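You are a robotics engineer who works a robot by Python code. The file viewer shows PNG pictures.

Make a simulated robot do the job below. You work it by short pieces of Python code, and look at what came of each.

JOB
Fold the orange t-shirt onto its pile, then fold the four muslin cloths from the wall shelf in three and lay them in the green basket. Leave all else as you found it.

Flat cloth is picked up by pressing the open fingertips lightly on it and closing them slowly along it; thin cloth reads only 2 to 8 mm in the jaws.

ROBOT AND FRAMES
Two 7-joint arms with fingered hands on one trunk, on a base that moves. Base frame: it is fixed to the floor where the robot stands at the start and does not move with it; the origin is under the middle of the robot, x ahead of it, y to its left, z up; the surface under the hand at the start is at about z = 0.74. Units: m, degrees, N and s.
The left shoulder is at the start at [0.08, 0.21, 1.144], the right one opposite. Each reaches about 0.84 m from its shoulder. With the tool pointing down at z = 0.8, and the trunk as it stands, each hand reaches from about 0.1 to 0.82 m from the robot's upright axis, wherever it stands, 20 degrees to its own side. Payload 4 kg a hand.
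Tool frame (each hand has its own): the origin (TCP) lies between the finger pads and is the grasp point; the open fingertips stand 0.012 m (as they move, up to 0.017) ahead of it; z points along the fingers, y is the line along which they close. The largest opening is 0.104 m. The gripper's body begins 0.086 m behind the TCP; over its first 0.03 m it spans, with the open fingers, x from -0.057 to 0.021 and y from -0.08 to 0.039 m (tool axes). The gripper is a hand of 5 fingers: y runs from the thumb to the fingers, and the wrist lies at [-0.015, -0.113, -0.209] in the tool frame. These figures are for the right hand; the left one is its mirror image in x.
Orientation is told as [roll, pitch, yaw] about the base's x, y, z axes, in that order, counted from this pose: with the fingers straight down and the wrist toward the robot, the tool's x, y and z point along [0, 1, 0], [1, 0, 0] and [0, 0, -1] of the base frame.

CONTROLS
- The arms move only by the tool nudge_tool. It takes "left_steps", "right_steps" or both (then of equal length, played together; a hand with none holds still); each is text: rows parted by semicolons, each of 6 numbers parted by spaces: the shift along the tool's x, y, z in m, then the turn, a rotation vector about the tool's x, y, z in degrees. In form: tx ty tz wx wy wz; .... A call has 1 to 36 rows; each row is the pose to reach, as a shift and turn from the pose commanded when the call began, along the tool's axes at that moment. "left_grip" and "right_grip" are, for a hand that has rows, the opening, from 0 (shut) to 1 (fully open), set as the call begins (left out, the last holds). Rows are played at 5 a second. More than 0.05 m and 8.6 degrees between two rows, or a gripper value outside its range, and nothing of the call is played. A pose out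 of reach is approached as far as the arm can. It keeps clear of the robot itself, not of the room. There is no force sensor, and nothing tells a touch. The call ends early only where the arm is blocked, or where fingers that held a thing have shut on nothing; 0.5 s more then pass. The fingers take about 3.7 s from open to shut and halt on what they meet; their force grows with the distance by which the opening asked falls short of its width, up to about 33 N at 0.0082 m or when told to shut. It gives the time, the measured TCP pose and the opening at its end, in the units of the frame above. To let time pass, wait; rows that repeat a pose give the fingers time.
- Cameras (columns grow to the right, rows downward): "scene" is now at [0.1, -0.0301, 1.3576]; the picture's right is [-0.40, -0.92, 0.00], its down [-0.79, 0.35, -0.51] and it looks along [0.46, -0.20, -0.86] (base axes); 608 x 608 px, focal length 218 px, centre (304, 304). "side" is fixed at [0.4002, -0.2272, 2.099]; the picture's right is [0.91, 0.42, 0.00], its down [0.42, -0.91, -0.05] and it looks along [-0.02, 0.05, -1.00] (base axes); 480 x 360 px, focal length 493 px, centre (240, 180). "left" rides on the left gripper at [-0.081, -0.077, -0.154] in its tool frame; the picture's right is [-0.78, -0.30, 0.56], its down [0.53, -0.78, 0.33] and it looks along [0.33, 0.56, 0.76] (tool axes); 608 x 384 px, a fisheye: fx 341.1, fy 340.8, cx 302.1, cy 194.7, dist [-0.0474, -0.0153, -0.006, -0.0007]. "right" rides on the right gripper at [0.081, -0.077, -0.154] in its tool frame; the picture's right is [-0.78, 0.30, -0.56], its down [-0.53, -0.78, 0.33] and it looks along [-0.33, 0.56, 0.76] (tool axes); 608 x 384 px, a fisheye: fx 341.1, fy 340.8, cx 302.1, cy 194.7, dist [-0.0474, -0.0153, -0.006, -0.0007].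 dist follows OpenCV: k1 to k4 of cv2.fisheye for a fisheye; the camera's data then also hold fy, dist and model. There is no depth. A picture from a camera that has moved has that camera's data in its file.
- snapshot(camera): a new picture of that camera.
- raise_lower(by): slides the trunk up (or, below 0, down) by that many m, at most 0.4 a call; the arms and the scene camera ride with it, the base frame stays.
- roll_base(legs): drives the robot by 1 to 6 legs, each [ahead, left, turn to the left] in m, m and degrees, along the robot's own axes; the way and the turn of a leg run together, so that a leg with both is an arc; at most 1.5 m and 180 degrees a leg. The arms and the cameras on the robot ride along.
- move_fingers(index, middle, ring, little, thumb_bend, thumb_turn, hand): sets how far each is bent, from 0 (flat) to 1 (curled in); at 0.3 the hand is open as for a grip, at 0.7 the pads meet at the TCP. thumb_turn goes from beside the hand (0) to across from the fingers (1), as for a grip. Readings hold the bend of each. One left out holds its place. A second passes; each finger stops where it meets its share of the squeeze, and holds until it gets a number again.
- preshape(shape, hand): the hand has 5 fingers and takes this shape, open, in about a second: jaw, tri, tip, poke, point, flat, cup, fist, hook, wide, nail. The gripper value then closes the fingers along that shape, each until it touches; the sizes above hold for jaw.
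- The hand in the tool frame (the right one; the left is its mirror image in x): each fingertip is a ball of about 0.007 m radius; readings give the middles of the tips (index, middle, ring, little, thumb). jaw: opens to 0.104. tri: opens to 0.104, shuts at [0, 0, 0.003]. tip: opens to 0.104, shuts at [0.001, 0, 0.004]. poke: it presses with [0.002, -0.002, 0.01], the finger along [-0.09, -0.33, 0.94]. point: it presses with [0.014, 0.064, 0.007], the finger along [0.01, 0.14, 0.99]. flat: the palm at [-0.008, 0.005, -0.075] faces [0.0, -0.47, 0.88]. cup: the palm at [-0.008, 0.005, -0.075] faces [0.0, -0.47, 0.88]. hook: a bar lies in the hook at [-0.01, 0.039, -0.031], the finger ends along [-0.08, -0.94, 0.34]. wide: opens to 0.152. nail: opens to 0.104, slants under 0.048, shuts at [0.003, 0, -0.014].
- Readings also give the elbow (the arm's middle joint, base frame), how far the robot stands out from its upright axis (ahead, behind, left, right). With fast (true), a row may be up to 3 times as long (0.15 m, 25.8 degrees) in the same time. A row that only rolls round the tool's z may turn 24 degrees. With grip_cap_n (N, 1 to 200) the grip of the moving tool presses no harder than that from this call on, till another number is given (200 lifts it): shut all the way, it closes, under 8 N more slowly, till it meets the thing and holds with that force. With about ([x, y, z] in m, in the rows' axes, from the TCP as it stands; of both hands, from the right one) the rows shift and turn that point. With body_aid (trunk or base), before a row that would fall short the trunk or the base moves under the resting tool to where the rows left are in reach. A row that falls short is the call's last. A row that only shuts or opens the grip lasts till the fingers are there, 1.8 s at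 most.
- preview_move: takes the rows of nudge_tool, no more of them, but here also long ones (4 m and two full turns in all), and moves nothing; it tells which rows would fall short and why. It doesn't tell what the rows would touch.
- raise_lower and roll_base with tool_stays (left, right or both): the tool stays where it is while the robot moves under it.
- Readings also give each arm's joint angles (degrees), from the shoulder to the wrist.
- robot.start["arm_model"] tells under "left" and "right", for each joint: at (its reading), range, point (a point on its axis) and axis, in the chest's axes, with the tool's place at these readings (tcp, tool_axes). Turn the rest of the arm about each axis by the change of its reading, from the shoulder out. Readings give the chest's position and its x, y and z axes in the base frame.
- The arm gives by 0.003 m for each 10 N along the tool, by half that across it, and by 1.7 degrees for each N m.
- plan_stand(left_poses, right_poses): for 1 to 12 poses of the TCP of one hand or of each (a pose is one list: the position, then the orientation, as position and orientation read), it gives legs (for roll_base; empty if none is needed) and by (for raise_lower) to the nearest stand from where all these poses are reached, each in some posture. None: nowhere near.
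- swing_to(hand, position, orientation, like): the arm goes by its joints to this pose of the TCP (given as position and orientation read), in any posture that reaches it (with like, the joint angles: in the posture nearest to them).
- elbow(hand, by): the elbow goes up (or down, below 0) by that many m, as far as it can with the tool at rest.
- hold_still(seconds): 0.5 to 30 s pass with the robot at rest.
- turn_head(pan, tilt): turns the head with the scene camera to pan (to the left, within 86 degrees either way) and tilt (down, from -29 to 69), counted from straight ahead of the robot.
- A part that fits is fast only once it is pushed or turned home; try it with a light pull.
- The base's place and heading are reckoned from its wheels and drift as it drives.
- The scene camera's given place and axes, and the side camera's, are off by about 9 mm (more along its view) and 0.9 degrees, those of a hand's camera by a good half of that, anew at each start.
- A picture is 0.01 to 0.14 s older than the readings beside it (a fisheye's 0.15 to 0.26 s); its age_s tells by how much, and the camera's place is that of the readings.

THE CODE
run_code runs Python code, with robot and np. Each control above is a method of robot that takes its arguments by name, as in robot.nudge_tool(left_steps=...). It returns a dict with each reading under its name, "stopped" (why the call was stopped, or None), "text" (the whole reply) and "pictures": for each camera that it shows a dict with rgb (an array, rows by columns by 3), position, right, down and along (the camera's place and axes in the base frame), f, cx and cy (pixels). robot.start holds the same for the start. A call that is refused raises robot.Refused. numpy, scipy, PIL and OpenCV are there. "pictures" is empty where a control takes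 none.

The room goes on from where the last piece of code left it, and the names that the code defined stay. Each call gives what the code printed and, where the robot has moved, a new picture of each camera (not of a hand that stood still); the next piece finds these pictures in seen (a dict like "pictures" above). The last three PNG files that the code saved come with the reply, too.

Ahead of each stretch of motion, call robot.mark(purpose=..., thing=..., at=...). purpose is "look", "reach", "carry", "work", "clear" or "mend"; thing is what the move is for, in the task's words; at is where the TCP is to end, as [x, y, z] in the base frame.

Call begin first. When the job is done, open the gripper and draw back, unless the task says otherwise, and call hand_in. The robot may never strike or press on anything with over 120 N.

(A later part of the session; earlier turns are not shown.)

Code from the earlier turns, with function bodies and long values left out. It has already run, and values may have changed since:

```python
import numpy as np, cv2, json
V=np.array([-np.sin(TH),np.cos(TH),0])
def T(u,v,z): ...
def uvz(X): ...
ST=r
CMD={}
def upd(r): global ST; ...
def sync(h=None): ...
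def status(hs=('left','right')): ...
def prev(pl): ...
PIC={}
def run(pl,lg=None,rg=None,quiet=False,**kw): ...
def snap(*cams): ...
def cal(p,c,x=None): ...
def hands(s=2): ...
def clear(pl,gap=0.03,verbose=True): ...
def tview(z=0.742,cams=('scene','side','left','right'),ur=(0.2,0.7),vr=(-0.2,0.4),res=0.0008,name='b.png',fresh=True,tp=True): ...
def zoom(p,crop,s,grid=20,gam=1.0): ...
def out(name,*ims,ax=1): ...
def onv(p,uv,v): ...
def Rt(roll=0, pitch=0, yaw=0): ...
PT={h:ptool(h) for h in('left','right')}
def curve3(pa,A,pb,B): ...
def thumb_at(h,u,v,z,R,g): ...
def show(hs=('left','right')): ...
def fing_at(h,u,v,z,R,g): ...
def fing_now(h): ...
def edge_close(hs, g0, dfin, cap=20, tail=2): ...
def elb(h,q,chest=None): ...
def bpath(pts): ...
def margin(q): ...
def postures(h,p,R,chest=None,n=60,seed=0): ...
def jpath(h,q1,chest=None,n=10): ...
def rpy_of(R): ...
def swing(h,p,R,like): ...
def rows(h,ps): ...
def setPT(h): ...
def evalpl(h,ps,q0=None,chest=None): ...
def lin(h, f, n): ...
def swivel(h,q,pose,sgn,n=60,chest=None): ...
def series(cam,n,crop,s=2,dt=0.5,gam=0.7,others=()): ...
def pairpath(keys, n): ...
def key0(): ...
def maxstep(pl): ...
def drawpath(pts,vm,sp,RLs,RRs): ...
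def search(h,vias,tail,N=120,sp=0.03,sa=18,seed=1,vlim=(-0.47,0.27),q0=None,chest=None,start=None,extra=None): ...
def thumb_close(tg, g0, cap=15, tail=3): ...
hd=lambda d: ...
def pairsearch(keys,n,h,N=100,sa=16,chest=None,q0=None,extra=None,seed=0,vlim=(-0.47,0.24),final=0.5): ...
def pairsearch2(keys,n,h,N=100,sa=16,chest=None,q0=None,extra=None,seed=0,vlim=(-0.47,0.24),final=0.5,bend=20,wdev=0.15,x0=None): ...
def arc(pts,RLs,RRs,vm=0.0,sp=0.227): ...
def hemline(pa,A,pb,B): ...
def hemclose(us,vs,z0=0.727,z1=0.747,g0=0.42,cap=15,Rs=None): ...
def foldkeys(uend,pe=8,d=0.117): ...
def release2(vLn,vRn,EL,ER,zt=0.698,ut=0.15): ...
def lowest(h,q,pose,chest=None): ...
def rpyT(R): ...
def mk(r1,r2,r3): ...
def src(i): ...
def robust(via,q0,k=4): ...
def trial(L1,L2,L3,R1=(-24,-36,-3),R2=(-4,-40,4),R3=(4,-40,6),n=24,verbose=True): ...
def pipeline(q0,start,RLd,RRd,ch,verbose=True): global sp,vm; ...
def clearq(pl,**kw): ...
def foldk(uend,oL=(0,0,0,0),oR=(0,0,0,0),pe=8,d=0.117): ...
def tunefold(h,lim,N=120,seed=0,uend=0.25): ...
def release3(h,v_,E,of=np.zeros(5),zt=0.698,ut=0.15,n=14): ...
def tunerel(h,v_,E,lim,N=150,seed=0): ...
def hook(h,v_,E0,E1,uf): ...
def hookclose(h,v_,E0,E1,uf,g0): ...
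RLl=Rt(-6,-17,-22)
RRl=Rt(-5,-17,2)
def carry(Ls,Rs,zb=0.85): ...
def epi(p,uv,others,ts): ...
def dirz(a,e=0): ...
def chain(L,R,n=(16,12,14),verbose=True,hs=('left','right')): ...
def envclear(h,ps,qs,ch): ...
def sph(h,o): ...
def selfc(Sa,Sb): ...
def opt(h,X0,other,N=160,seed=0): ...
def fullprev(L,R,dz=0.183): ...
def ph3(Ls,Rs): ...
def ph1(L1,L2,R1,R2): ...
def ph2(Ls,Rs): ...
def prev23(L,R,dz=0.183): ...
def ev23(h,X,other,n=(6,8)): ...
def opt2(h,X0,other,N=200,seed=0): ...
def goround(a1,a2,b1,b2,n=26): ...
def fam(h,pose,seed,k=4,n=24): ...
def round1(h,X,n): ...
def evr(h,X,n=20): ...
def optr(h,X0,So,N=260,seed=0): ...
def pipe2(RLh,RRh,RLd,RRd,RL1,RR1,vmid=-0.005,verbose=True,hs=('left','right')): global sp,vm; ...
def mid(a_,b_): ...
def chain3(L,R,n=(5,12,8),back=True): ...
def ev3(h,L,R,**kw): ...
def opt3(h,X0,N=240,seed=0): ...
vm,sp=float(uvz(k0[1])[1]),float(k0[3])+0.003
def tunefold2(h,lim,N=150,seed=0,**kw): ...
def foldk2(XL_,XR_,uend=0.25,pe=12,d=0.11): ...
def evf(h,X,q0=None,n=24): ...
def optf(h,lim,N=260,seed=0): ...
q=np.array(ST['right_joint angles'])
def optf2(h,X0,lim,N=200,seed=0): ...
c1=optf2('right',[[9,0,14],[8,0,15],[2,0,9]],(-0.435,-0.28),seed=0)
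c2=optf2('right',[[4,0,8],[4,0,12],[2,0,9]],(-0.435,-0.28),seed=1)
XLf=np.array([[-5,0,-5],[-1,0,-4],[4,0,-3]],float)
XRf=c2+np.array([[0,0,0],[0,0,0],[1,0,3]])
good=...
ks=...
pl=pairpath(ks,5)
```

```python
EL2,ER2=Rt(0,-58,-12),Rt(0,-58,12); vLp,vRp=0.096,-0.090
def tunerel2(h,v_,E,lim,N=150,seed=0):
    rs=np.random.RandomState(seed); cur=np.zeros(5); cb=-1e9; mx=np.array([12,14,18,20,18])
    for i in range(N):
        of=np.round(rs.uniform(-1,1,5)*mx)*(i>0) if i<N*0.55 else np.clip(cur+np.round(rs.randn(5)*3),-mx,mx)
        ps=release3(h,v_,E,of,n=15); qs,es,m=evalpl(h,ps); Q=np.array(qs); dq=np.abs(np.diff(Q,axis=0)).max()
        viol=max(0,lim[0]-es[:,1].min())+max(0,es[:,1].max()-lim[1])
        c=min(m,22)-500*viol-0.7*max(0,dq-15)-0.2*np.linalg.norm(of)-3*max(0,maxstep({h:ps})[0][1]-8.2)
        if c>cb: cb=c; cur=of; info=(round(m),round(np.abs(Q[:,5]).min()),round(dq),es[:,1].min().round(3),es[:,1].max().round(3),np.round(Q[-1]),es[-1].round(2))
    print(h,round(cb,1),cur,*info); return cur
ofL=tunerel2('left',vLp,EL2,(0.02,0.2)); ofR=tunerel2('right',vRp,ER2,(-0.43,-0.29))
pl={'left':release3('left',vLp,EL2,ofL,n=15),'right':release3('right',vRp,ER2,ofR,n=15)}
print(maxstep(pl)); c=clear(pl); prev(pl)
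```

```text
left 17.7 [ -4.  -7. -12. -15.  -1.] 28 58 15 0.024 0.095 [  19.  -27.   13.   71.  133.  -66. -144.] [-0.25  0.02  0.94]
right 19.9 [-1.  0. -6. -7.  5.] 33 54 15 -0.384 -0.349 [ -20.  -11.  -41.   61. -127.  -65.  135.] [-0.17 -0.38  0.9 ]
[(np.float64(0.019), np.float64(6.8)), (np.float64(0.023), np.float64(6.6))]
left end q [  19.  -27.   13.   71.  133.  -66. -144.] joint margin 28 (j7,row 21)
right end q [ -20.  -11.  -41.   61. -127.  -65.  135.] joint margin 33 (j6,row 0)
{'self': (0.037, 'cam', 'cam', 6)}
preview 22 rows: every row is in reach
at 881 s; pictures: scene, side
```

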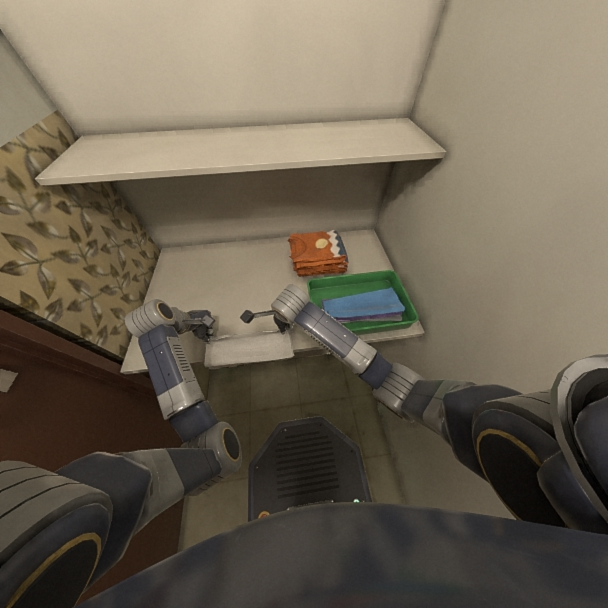

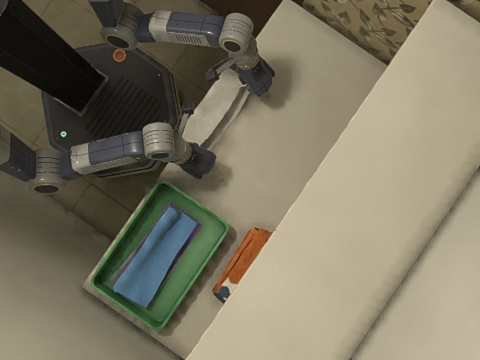

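```python
robot.mark(purpose='reach',thing='white muslin cloth',at=[round(float(x),3) for x in T(0.2,vRp,0.75)])
r=run(pl,lg=0.42,rg=0.42)
tview(0.748,cams=('scene','side'),ur=(0.1,0.36),vr=(-0.2,0.2),res=0.0004); hands()
```

```text
t 885.7 stopped None chest z 1.197
left pos [0.176 0.064 0.724] err mm [ 0.4 -0.2 -0.9] rpy [-0.1, -57.8, -21.5] gap 0.0428 elbow uvz [-0.246  0.018  0.936] q [21.7, -26.1, 12.7, 70.5, 131.4, -66.9, -143.5]
right pos [ 0.147 -0.114  0.725] err mm [ 0.9 -0.7  0.2] rpy [-0.6, -58.1, 3.0] gap 0.0434 elbow uvz [-0.169 -0.381  0.905] q [-22.7, -10.3, -39.3, 60.6, -126.0, -65.6, 134.7]
at 886 s; pictures: scene, right, left, side, b.png, a.png
```

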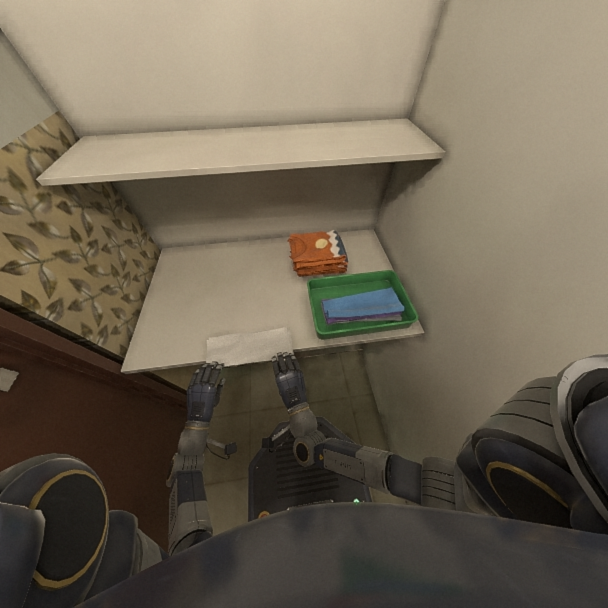

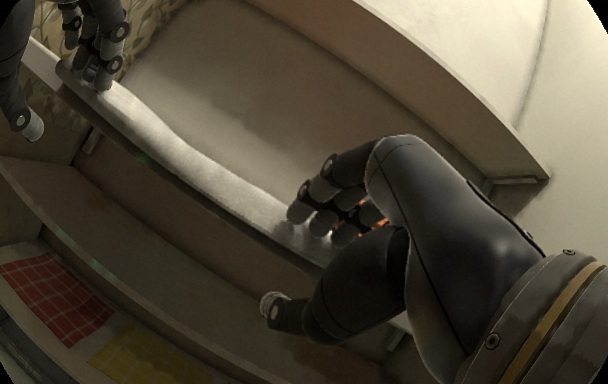

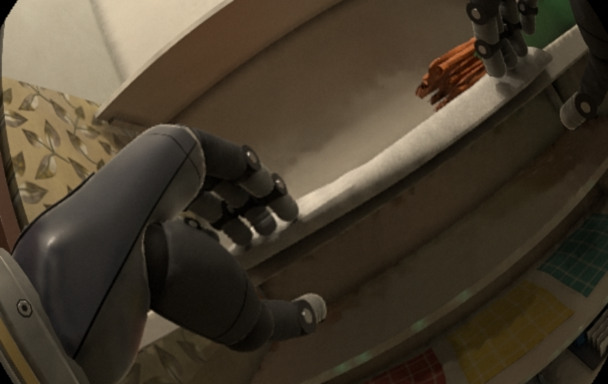

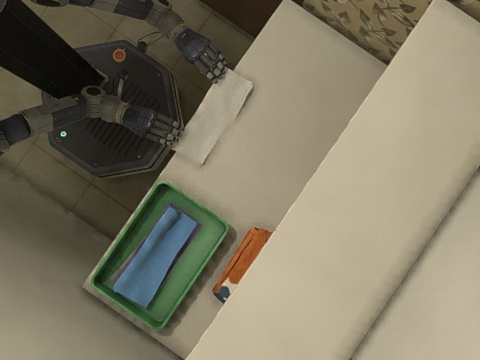

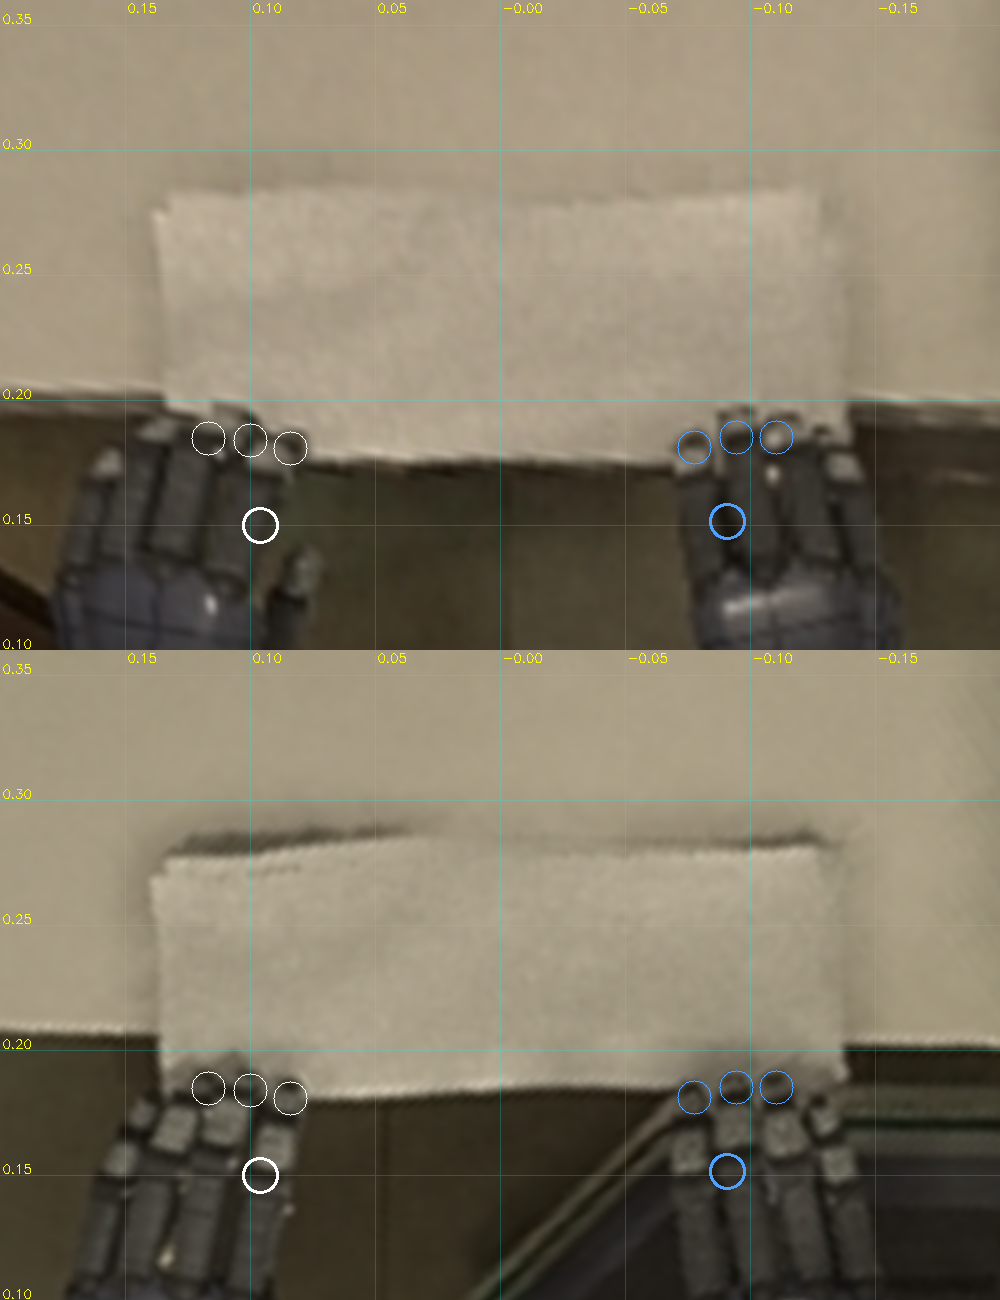

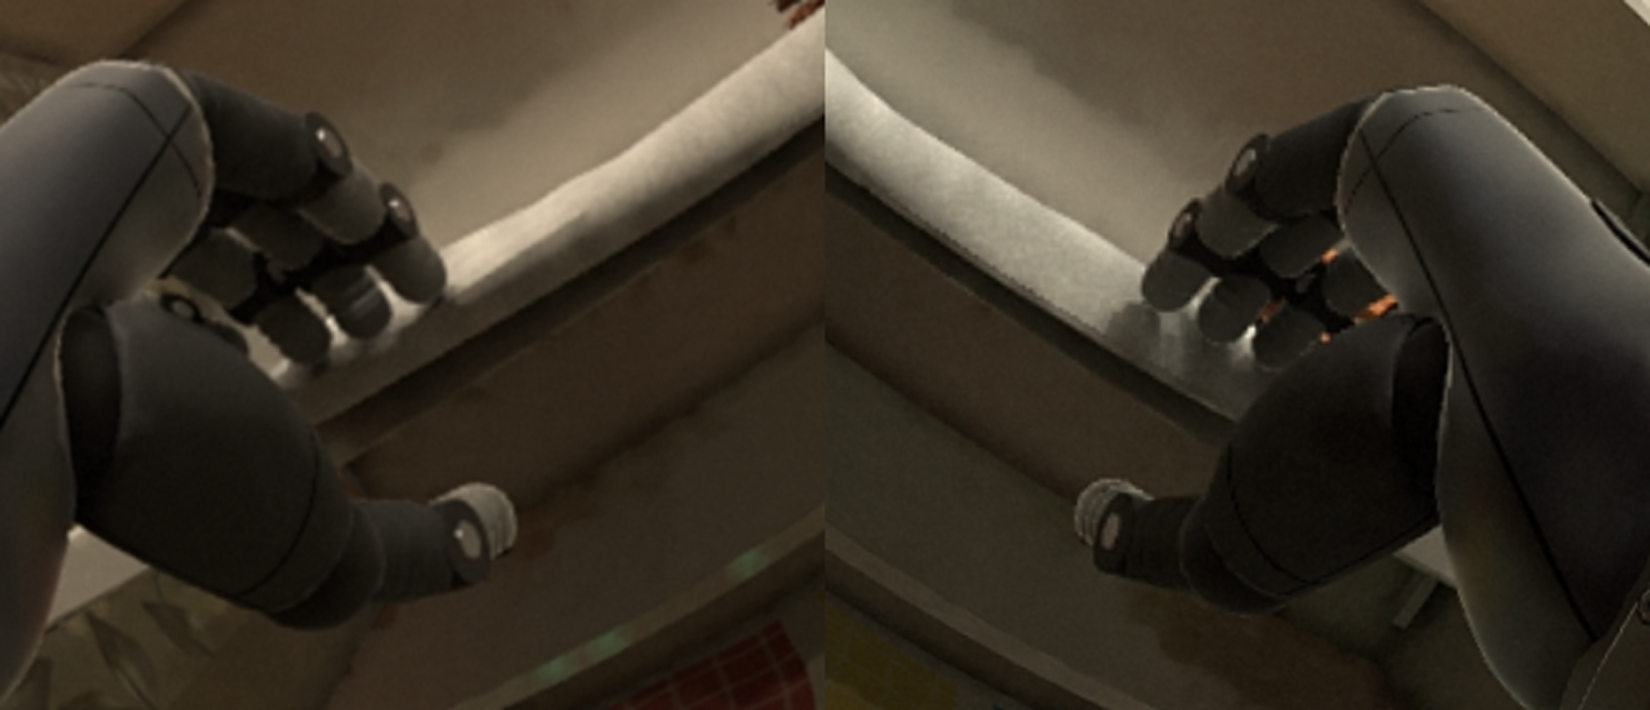

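```python
uL,uR,vLp,vRp=0.1968,0.1938,0.096,-0.094; g1=0.56
W=[(-0.045,0.700),(-0.041,0.702),(-0.034,0.703),(-0.023,0.704),(-0.012,0.704),(-0.003,0.705),(0,0.709),(0,0.715),(0,0.721),(0,0.726)]
plH={h:[thumb_at(h,u_+du,v_,z,E,min(g1,0.42+0.054*k)) for k,(du,z) in enumerate(W,1)] for h,u_,v_,E in (('left',uL,vLp,EL2),('right',uR,vRp,ER2))}
clear(plH,gap=0.058)
if prev(plH):
    r=run(plH,lg=g1,rg=g1,quiet=True); show()
    L_,R_=snap('left','right'); out('a.png',zoom(L_,(200,170,410,360),4,gam=0.65),zoom(R_,(190,170,400,360),4,gam=0.65))
    out('b.png',zoom(L_,(470,0,608,150),6,gam=0.6),zoom(R_,(0,0,138,150),6,gam=0.6))
```

```text
left end q [  21.  -23.    9.   78.  130.  -57. -138.] joint margin 29 (j7,row 0)
right end q [ -21.  -10.  -33.   69. -128.  -54.  132.] joint margin 36 (j5,row 8)
{'table': (0.036, 'left', 'thumb', 6), 'self': (0.042, 'cam', 'cam', 9)}
preview 10 rows: every row is in reach
left gap 0.0583 zerr -0.0006 [[0.2348, 0.0814, 0.7866], [0.2374, 0.0983, 0.7864], [0.2379, 0.1156, 0.7886], [0.2331, 0.1323, 0.7969], [0.1962, 0.0953, 0.7244]]
right gap 0.0565 zerr 0.0001 [[0.2327, -0.0805, 0.7872], [0.2356, -0.0966, 0.7864], [0.2369, -0.1128, 0.7884], [0.2305, -0.1309, 0.7981], [0.1956, -0.0949, 0.7254]]
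at 888 s; pictures: scene, right, left, side, a.png, b.png
```

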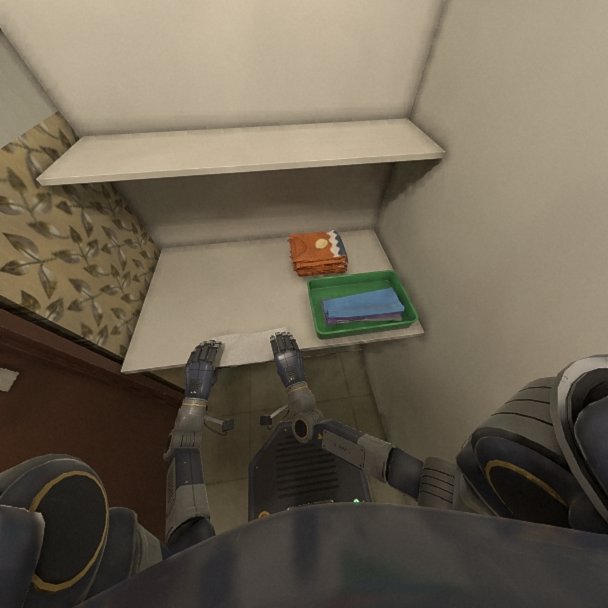

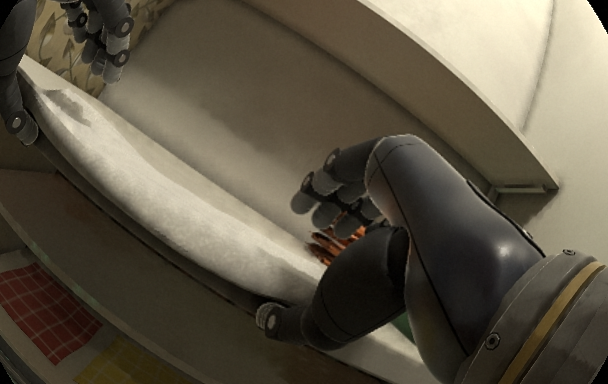

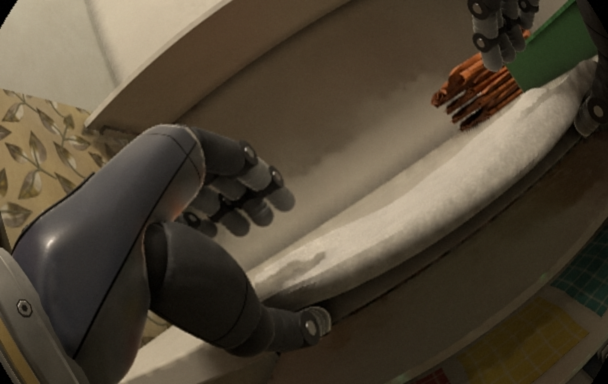

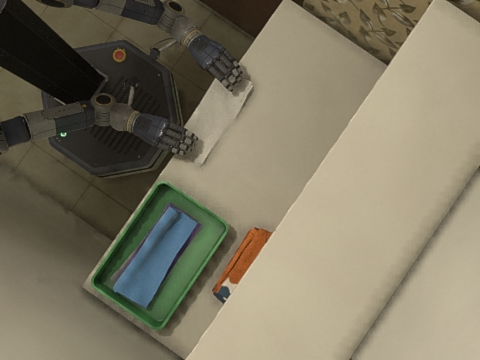

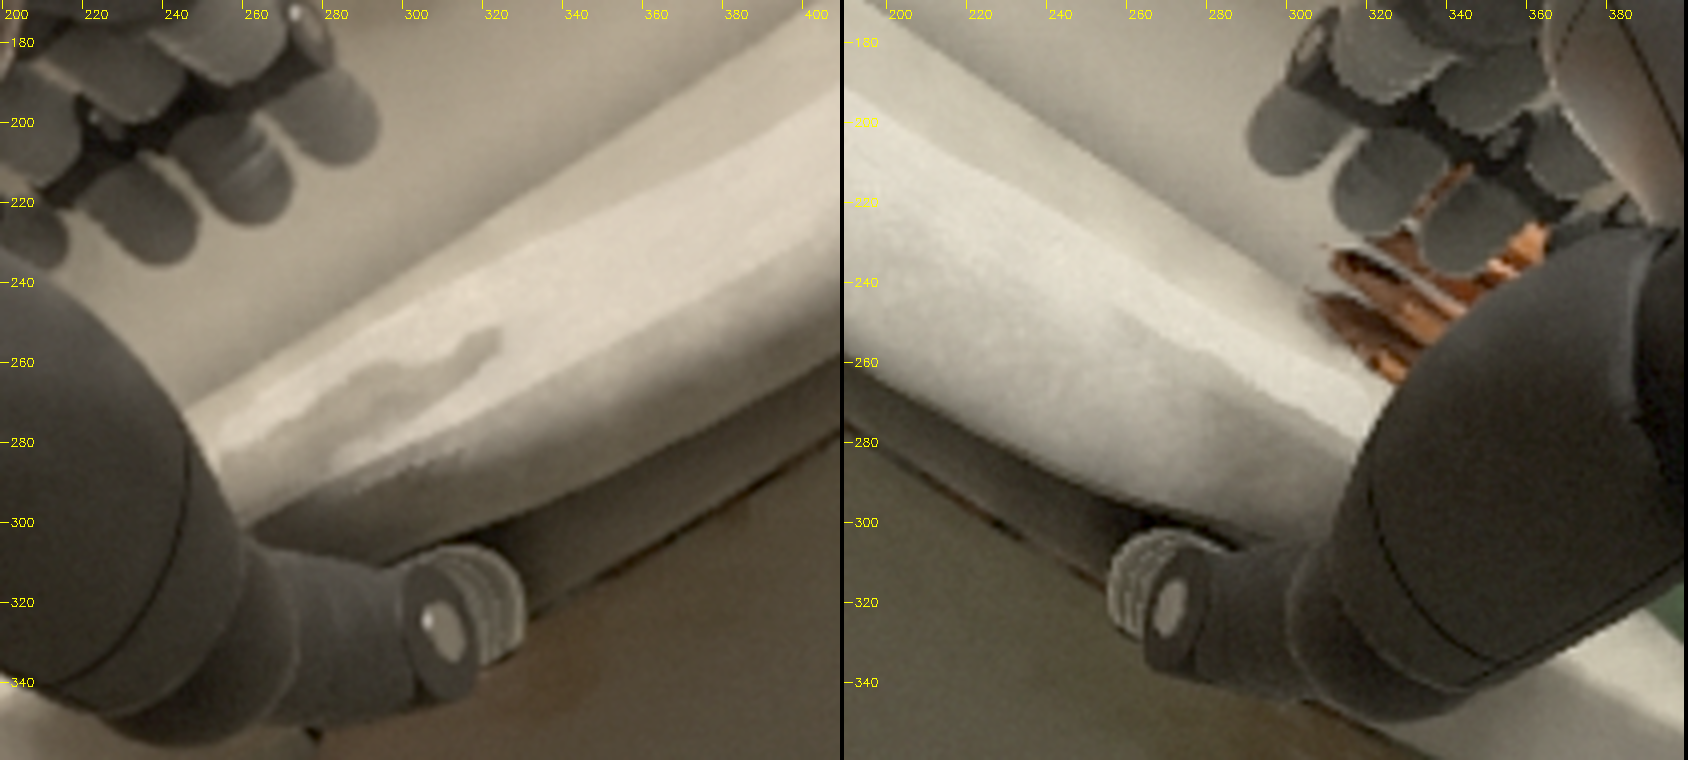

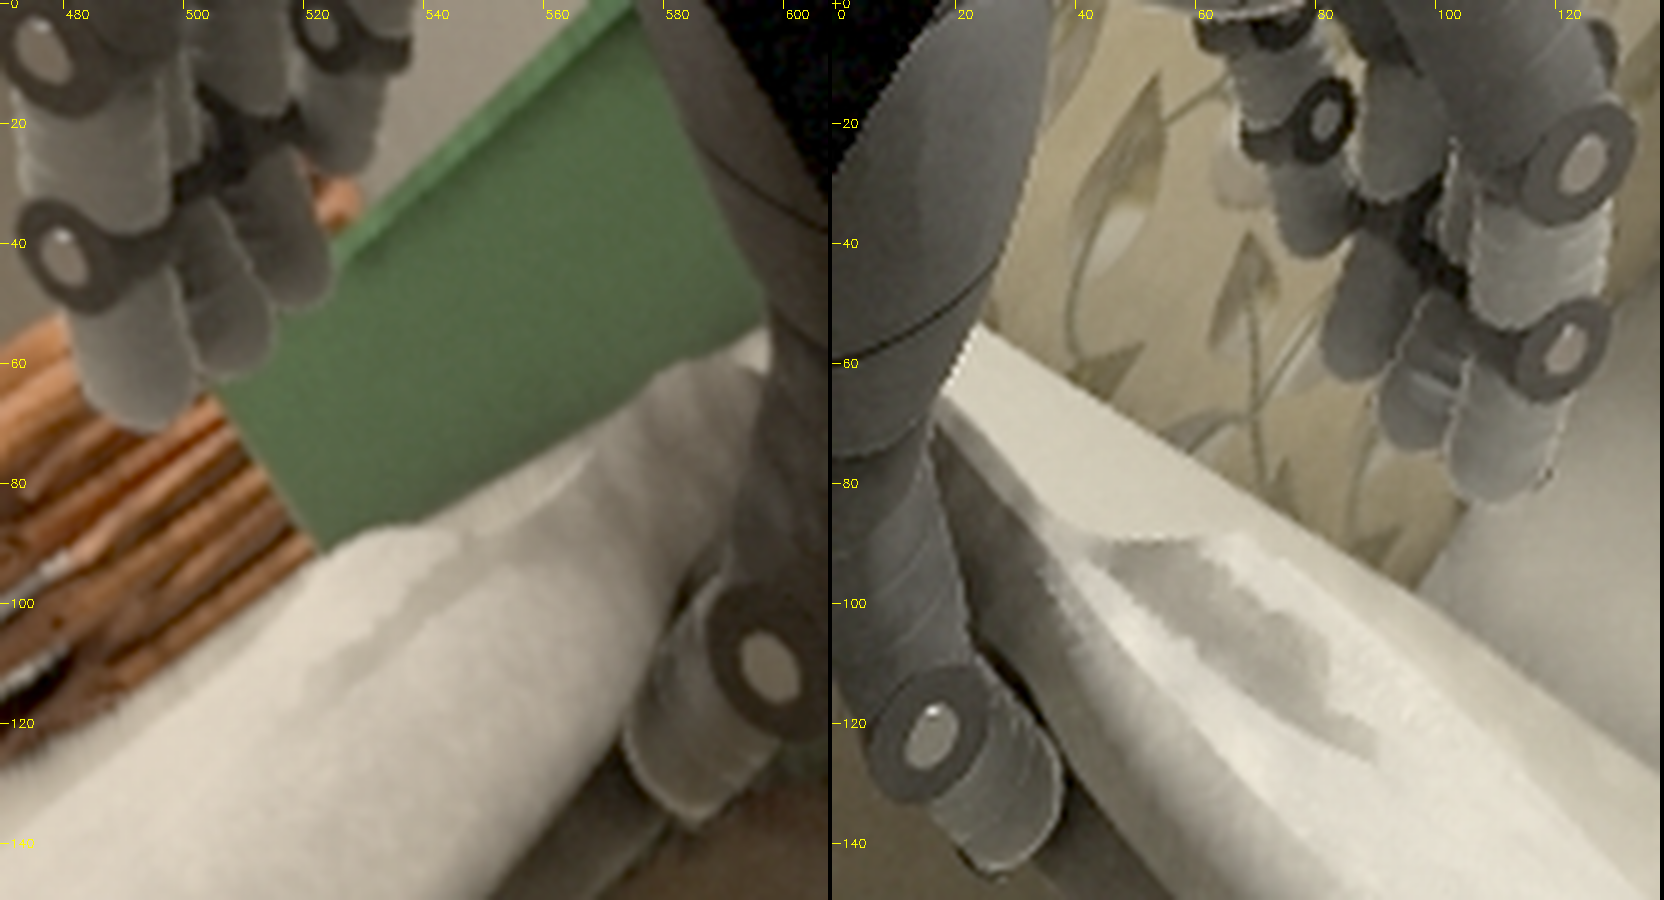

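```python
r=hemclose({'left':uL,'right':uR},{'left':vLp,'right':vRp},z0=0.726,z1=0.749,g0=g1,cap=20); show(); hands()
tview(0.752,cams=('scene','side'),ur=(0.12,0.32),vr=(-0.2,0.2),res=0.0004)
print([ST[h+'_bend'] for h in ('left','right')])
```

```text
left gap 0.0 zerr -0.0010 [[0.2027, 0.0888, 0.7546], [0.2069, 0.1046, 0.7544], [0.2056, 0.122, 0.755], [0.201, 0.1399, 0.7635], [0.1965, 0.0966, 0.741]]
right gap 0.0 zerr -0.0006 [[0.2041, -0.0882, 0.7576], [0.2058, -0.1049, 0.7571], [0.2034, -0.1205, 0.7562], [0.1985, -0.1377, 0.7648], [0.1959, -0.0942, 0.7453]]
[[0.71, 0.71, 0.72, 0.72, 0.66, 1.0], [0.68, 0.71, 0.72, 0.72, 0.7, 1.0]]
at 892 s; pictures: scene, right, left, side, a.png, b.png
```

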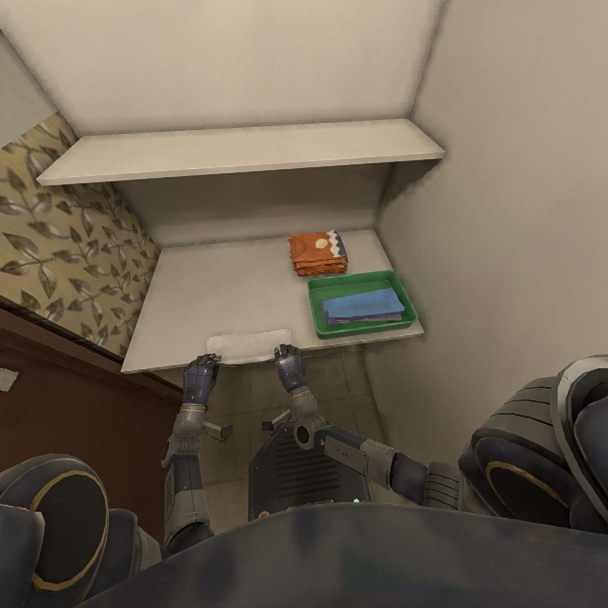

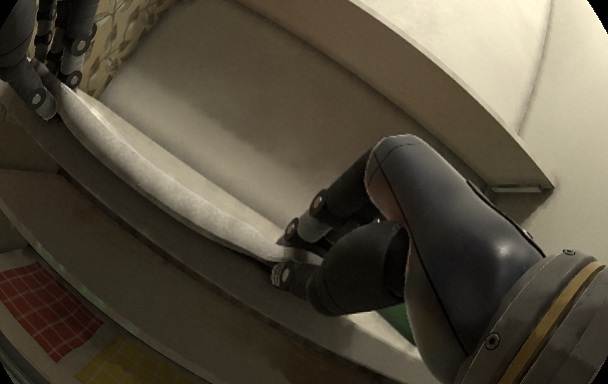

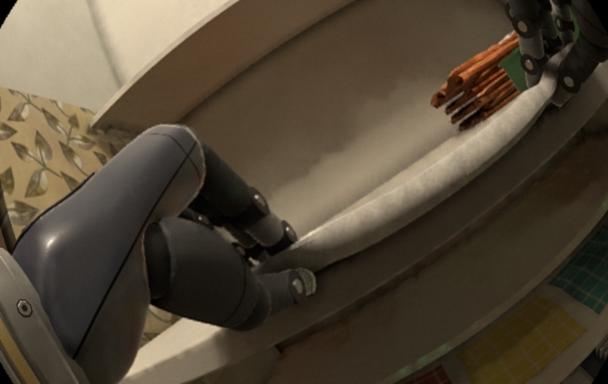

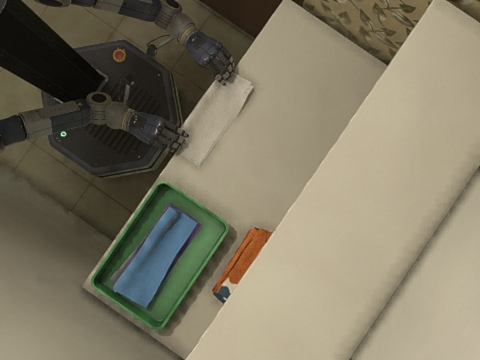

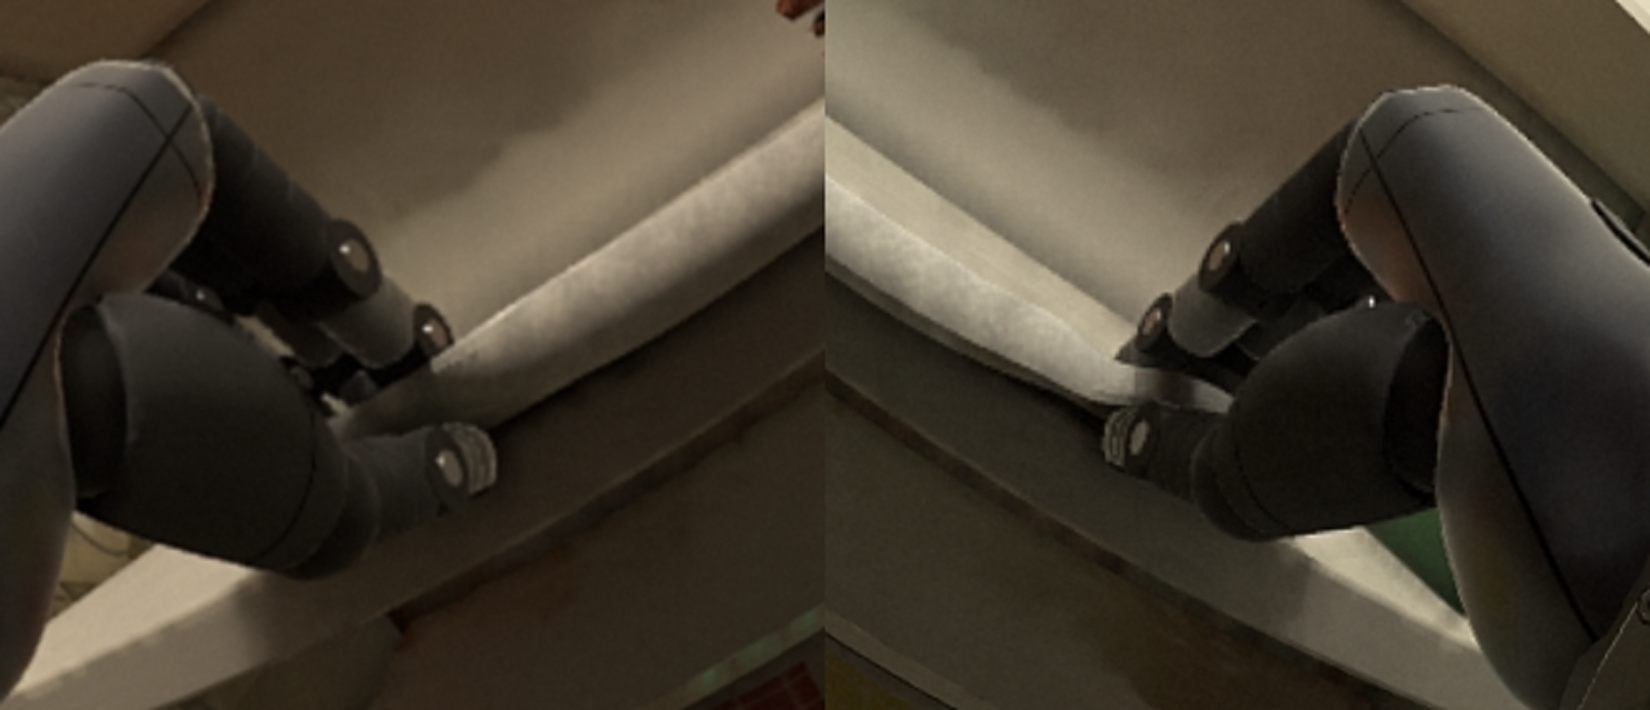

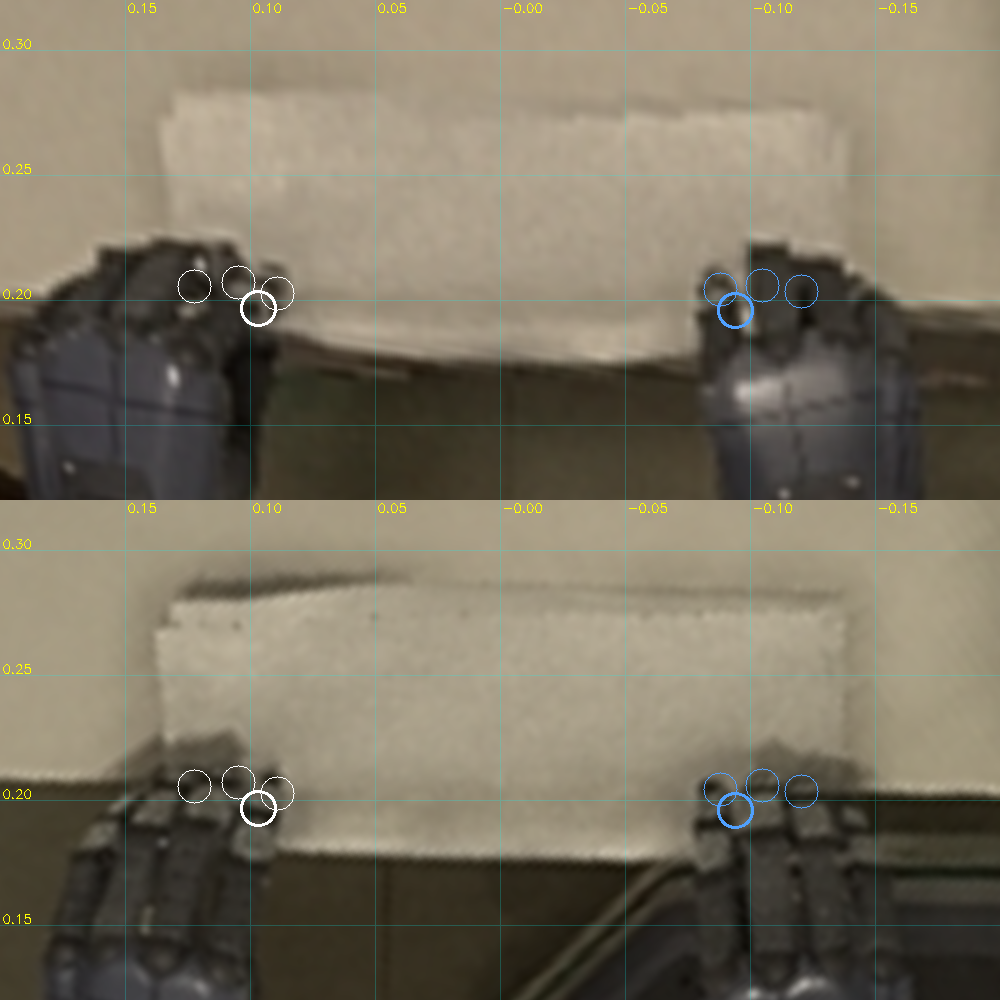

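```python
vB=-0.396
robot.mark(purpose='carry',thing='white muslin cloth',at=[round(float(x),3) for x in T(0.30,vB-0.096,0.797)])
r=robot.raise_lower(by=0.10); upd(r); sync(); status(); hands()
setPT('left'); setPT('right'); k0=key0(); spc=float(k0[3])+0.001; print(uvz(k0[1]),spc)
def carry2(Ls,Rs):
    pts=[(0.3,T(0.27,-0.085,0.903)),(0.65,T(0.35,-0.27,0.92)),(0.88,T(0.388,vB+0.012,0.912)),(1,T(0.394,vB,0.885))]
    return [k0]+[(t,p,V,spc,Rt(*a_),Rt(*b_)) for (t,p),a_,b_ in zip(pts,Ls,Rs)]
LAY2=[(0.383,0.855),(0.345,0.82),(0.301,0.796)]
pl2=drawpath(LAY2,vB,spc,RLl,RRl); print(rpyT(RLl),rpyT(RRl))
Lc0=np.array([(-8,-45,-22),(-5,-18,-28),(-5,-20,-25),(-6,-22,-22)],float); Rc0=np.array([(4,-38,-7),(-8,-22,4),(-5,-22,1),(-6,-22,3)],float)
pl=pairpath(carry2(Lc0,Rc0),26)
for h in pl:
    qs,es,m=evalpl(h,pl[h]+pl2[h]); Q=np.array(qs); print(h,round(m),np.abs(Q[:,5]).min().round(),np.abs(np.diff(Q,axis=0)).max().round(),es[:,1].min().round(3),es[:,1].max().round(3),np.round(Q[-1]),es[-1].round(2))
print(clearq({h:pl[h]+pl2[h] for h in pl},gap=0),maxstep(pl))
```

```text
t 893.4 stopped None chest z 1.2973
left pos [0.215 0.061 0.855] err mm [0. 0. 0.] rpy [0.0, -58.2, -21.7] gap 0.0 elbow uvz [-0.242  0.026  1.033] q [19.7, -24.8, 10.9, 77.5, 131.1, -59.1, -139.0]
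right pos [ 0.18  -0.126  0.856] err mm [0. 0. 0.] rpy [-0.6, -58.0, 3.0] gap 0.0 elbow uvz [-0.181 -0.381  1.008] q [-20.3, -12.1, -33.1, 69.2, -130.0, -55.4, 132.9]
[0.201 0.002 0.849] 0.193394038388551
[ -6. -17. -22.] [ -5. -17.   2.]
left 35 28.0 16.0 -0.017 0.086 [-47.  22.   2.  55. -33. -28.  47.] [-0.04  0.01  1.01]
right 37 36.0 14.0 -0.379 -0.336 [ 30.   2.   1.  79.  40. -37. -58.] [-0.12 -0.34  1.  ]
(0.041, "{'Rwall': (0.043, 'right', 'wrist', 28), 'basket': (0.041, 'right', 'thumb', 28), 'self': (0.033, 'cam', 'cam', 28)}") [(np.float64(0.029), np.float64(4.3)), (np.float64(0.029), np.float64(3.5))]
at 894 s; pictures: scene, right, left, side, a.png
```

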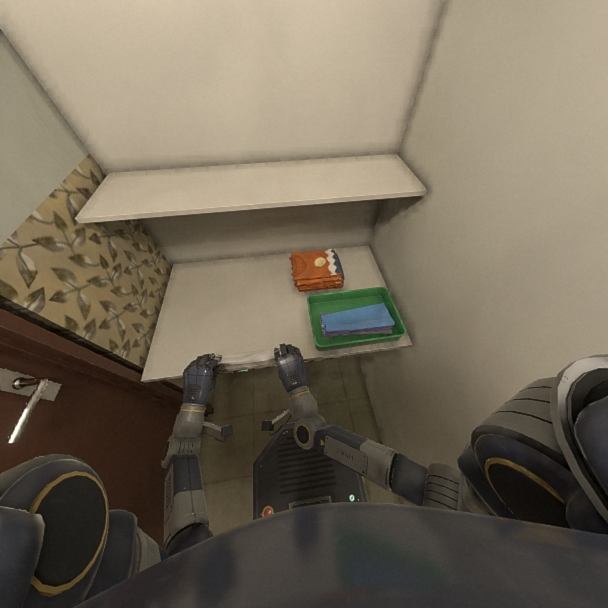

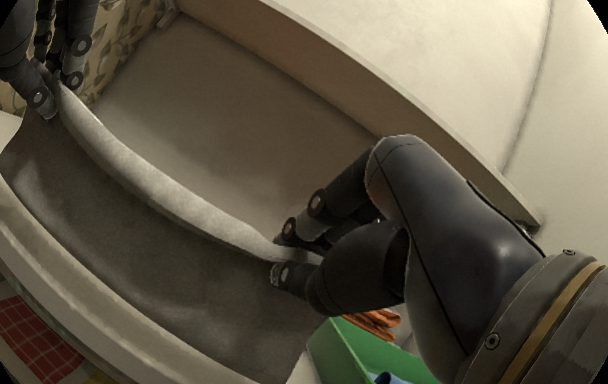

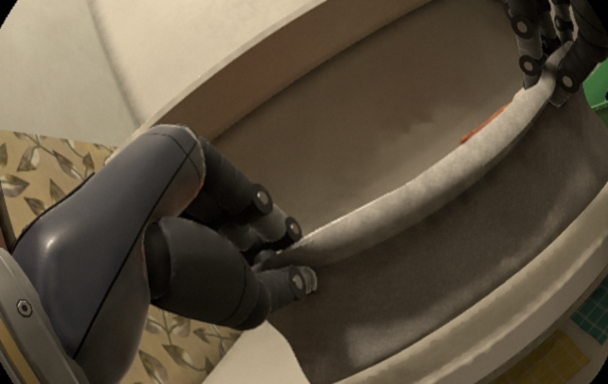

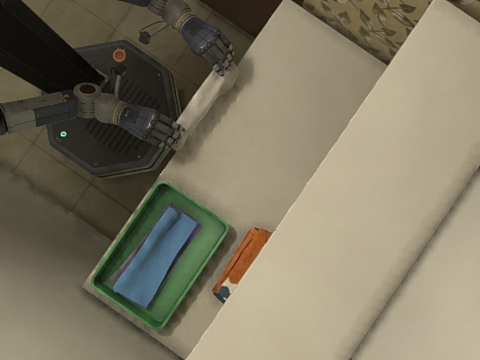

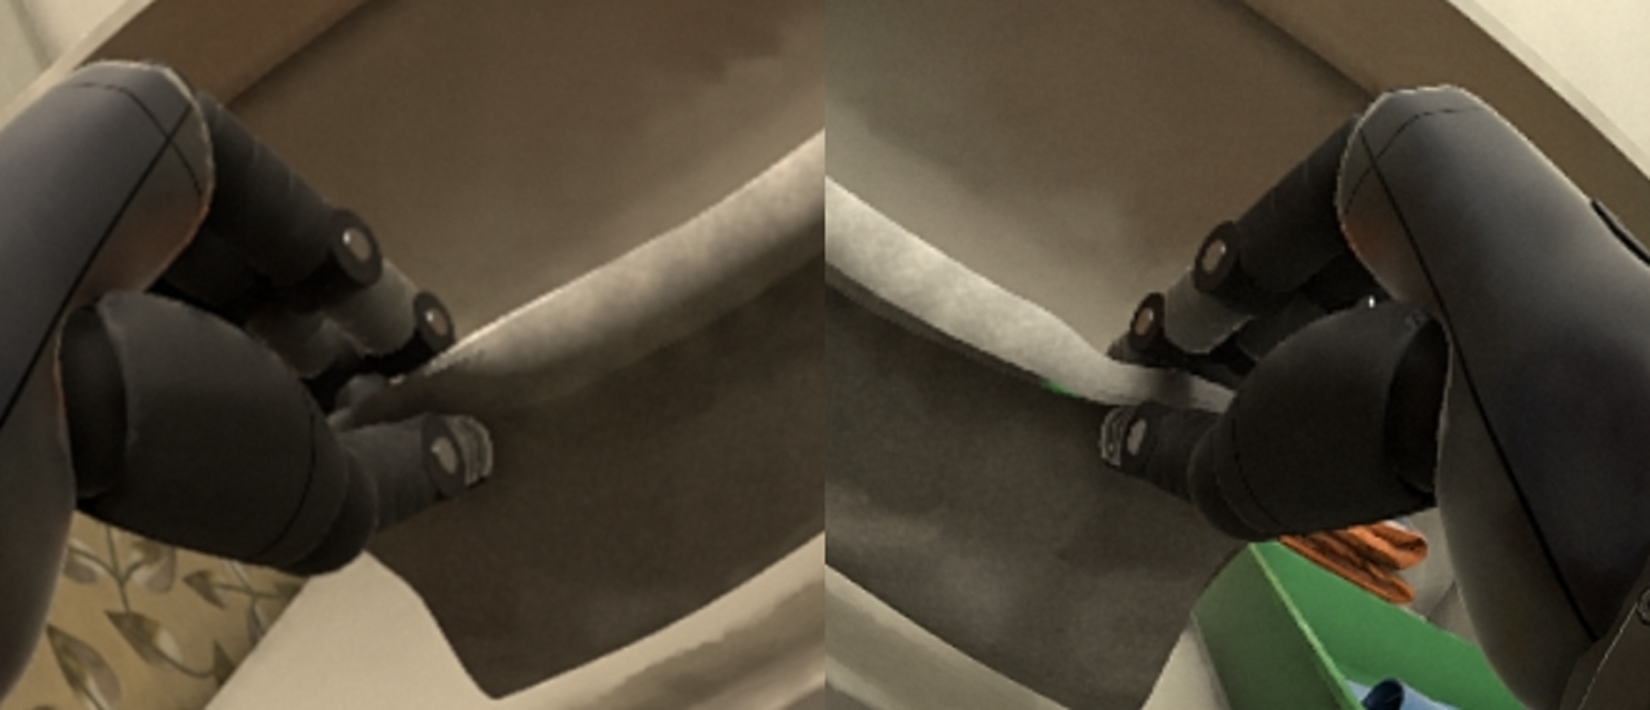

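```python
Lh=cal(PIC['left'],'left'); print([uvz(onv(Lh,(318.5,379),v)).round(3) for v in (0.13,0.137)])
if prev(pl):
    ok=run({h:pl[h][:14] for h in pl})
    rest={h:pl[h][14:] for h in pl}
    qs,es,m=evalpl('right',rest['right']); print(es[:,1].min(),m)
    if ok and es[:,1].min()>-0.45 and m>10:
        run(rest); tview(z=0.772,cams=('scene','side'),ur=(0.15,0.55),vr=(-0.6,-0.18),res=0.0006)
        L_,R_=snap('left','right'); out('a.png',zoom(L_,(250,0,608,384),2.4,gam=0.8,grid=20),zoom(R_,(0,0,358,384),2.4,gam=0.8,grid=20))
```

```text
[array([0.215, 0.13 , 0.78 ]), array([0.231, 0.137, 0.772])]
preview 26 rows: every row is in reach
t 899.3 stopped None chest z 1.2973
left pos [ 0.307 -0.174  0.924] err mm [-0.1 -0.8  0.2] rpy [-6.0, -23.5, -37.3] gap 0.0 elbow uvz [-0.099  0.075  0.997] q [-13.5, 5.5, -1.3, 94.5, 23.4, -42.8, -20.2]
right pos [ 0.272 -0.36   0.923] err mm [-0.8 -0.8  0.1] rpy [-5.7, -25.3, -8.3] gap 0.0 elbow uvz [-0.156 -0.343  1.   ] q [4.4, -5.0, -12.1, 103.5, -17.0, -37.5, 12.0]
-0.36502244946669554 45.09802600384975
t 903.0 stopped None chest z 1.2967
left pos [ 0.341 -0.365  0.89 ] err mm [-0.3 -0.2 -0.3] rpy [-5.8, -21.7, -31.8] gap 0.0 elbow uvz [ 0.006 -0.012  1.033] q [-37.6, 32.6, -0.8, 55.2, -18.6, -30.5, 28.6]
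right pos [ 0.305 -0.551  0.889] err mm [-1.7 -0.2 -0.8] rpy [-5.5, -21.9, -7.0] gap 0.0 elbow uvz [-0.059 -0.364  1.001] q [22.9, 14.4, 2.6, 79.8, 30.4, -41.4, -42.7]
at 903 s; pictures: scene, right, left, side, b.png, a.png
```

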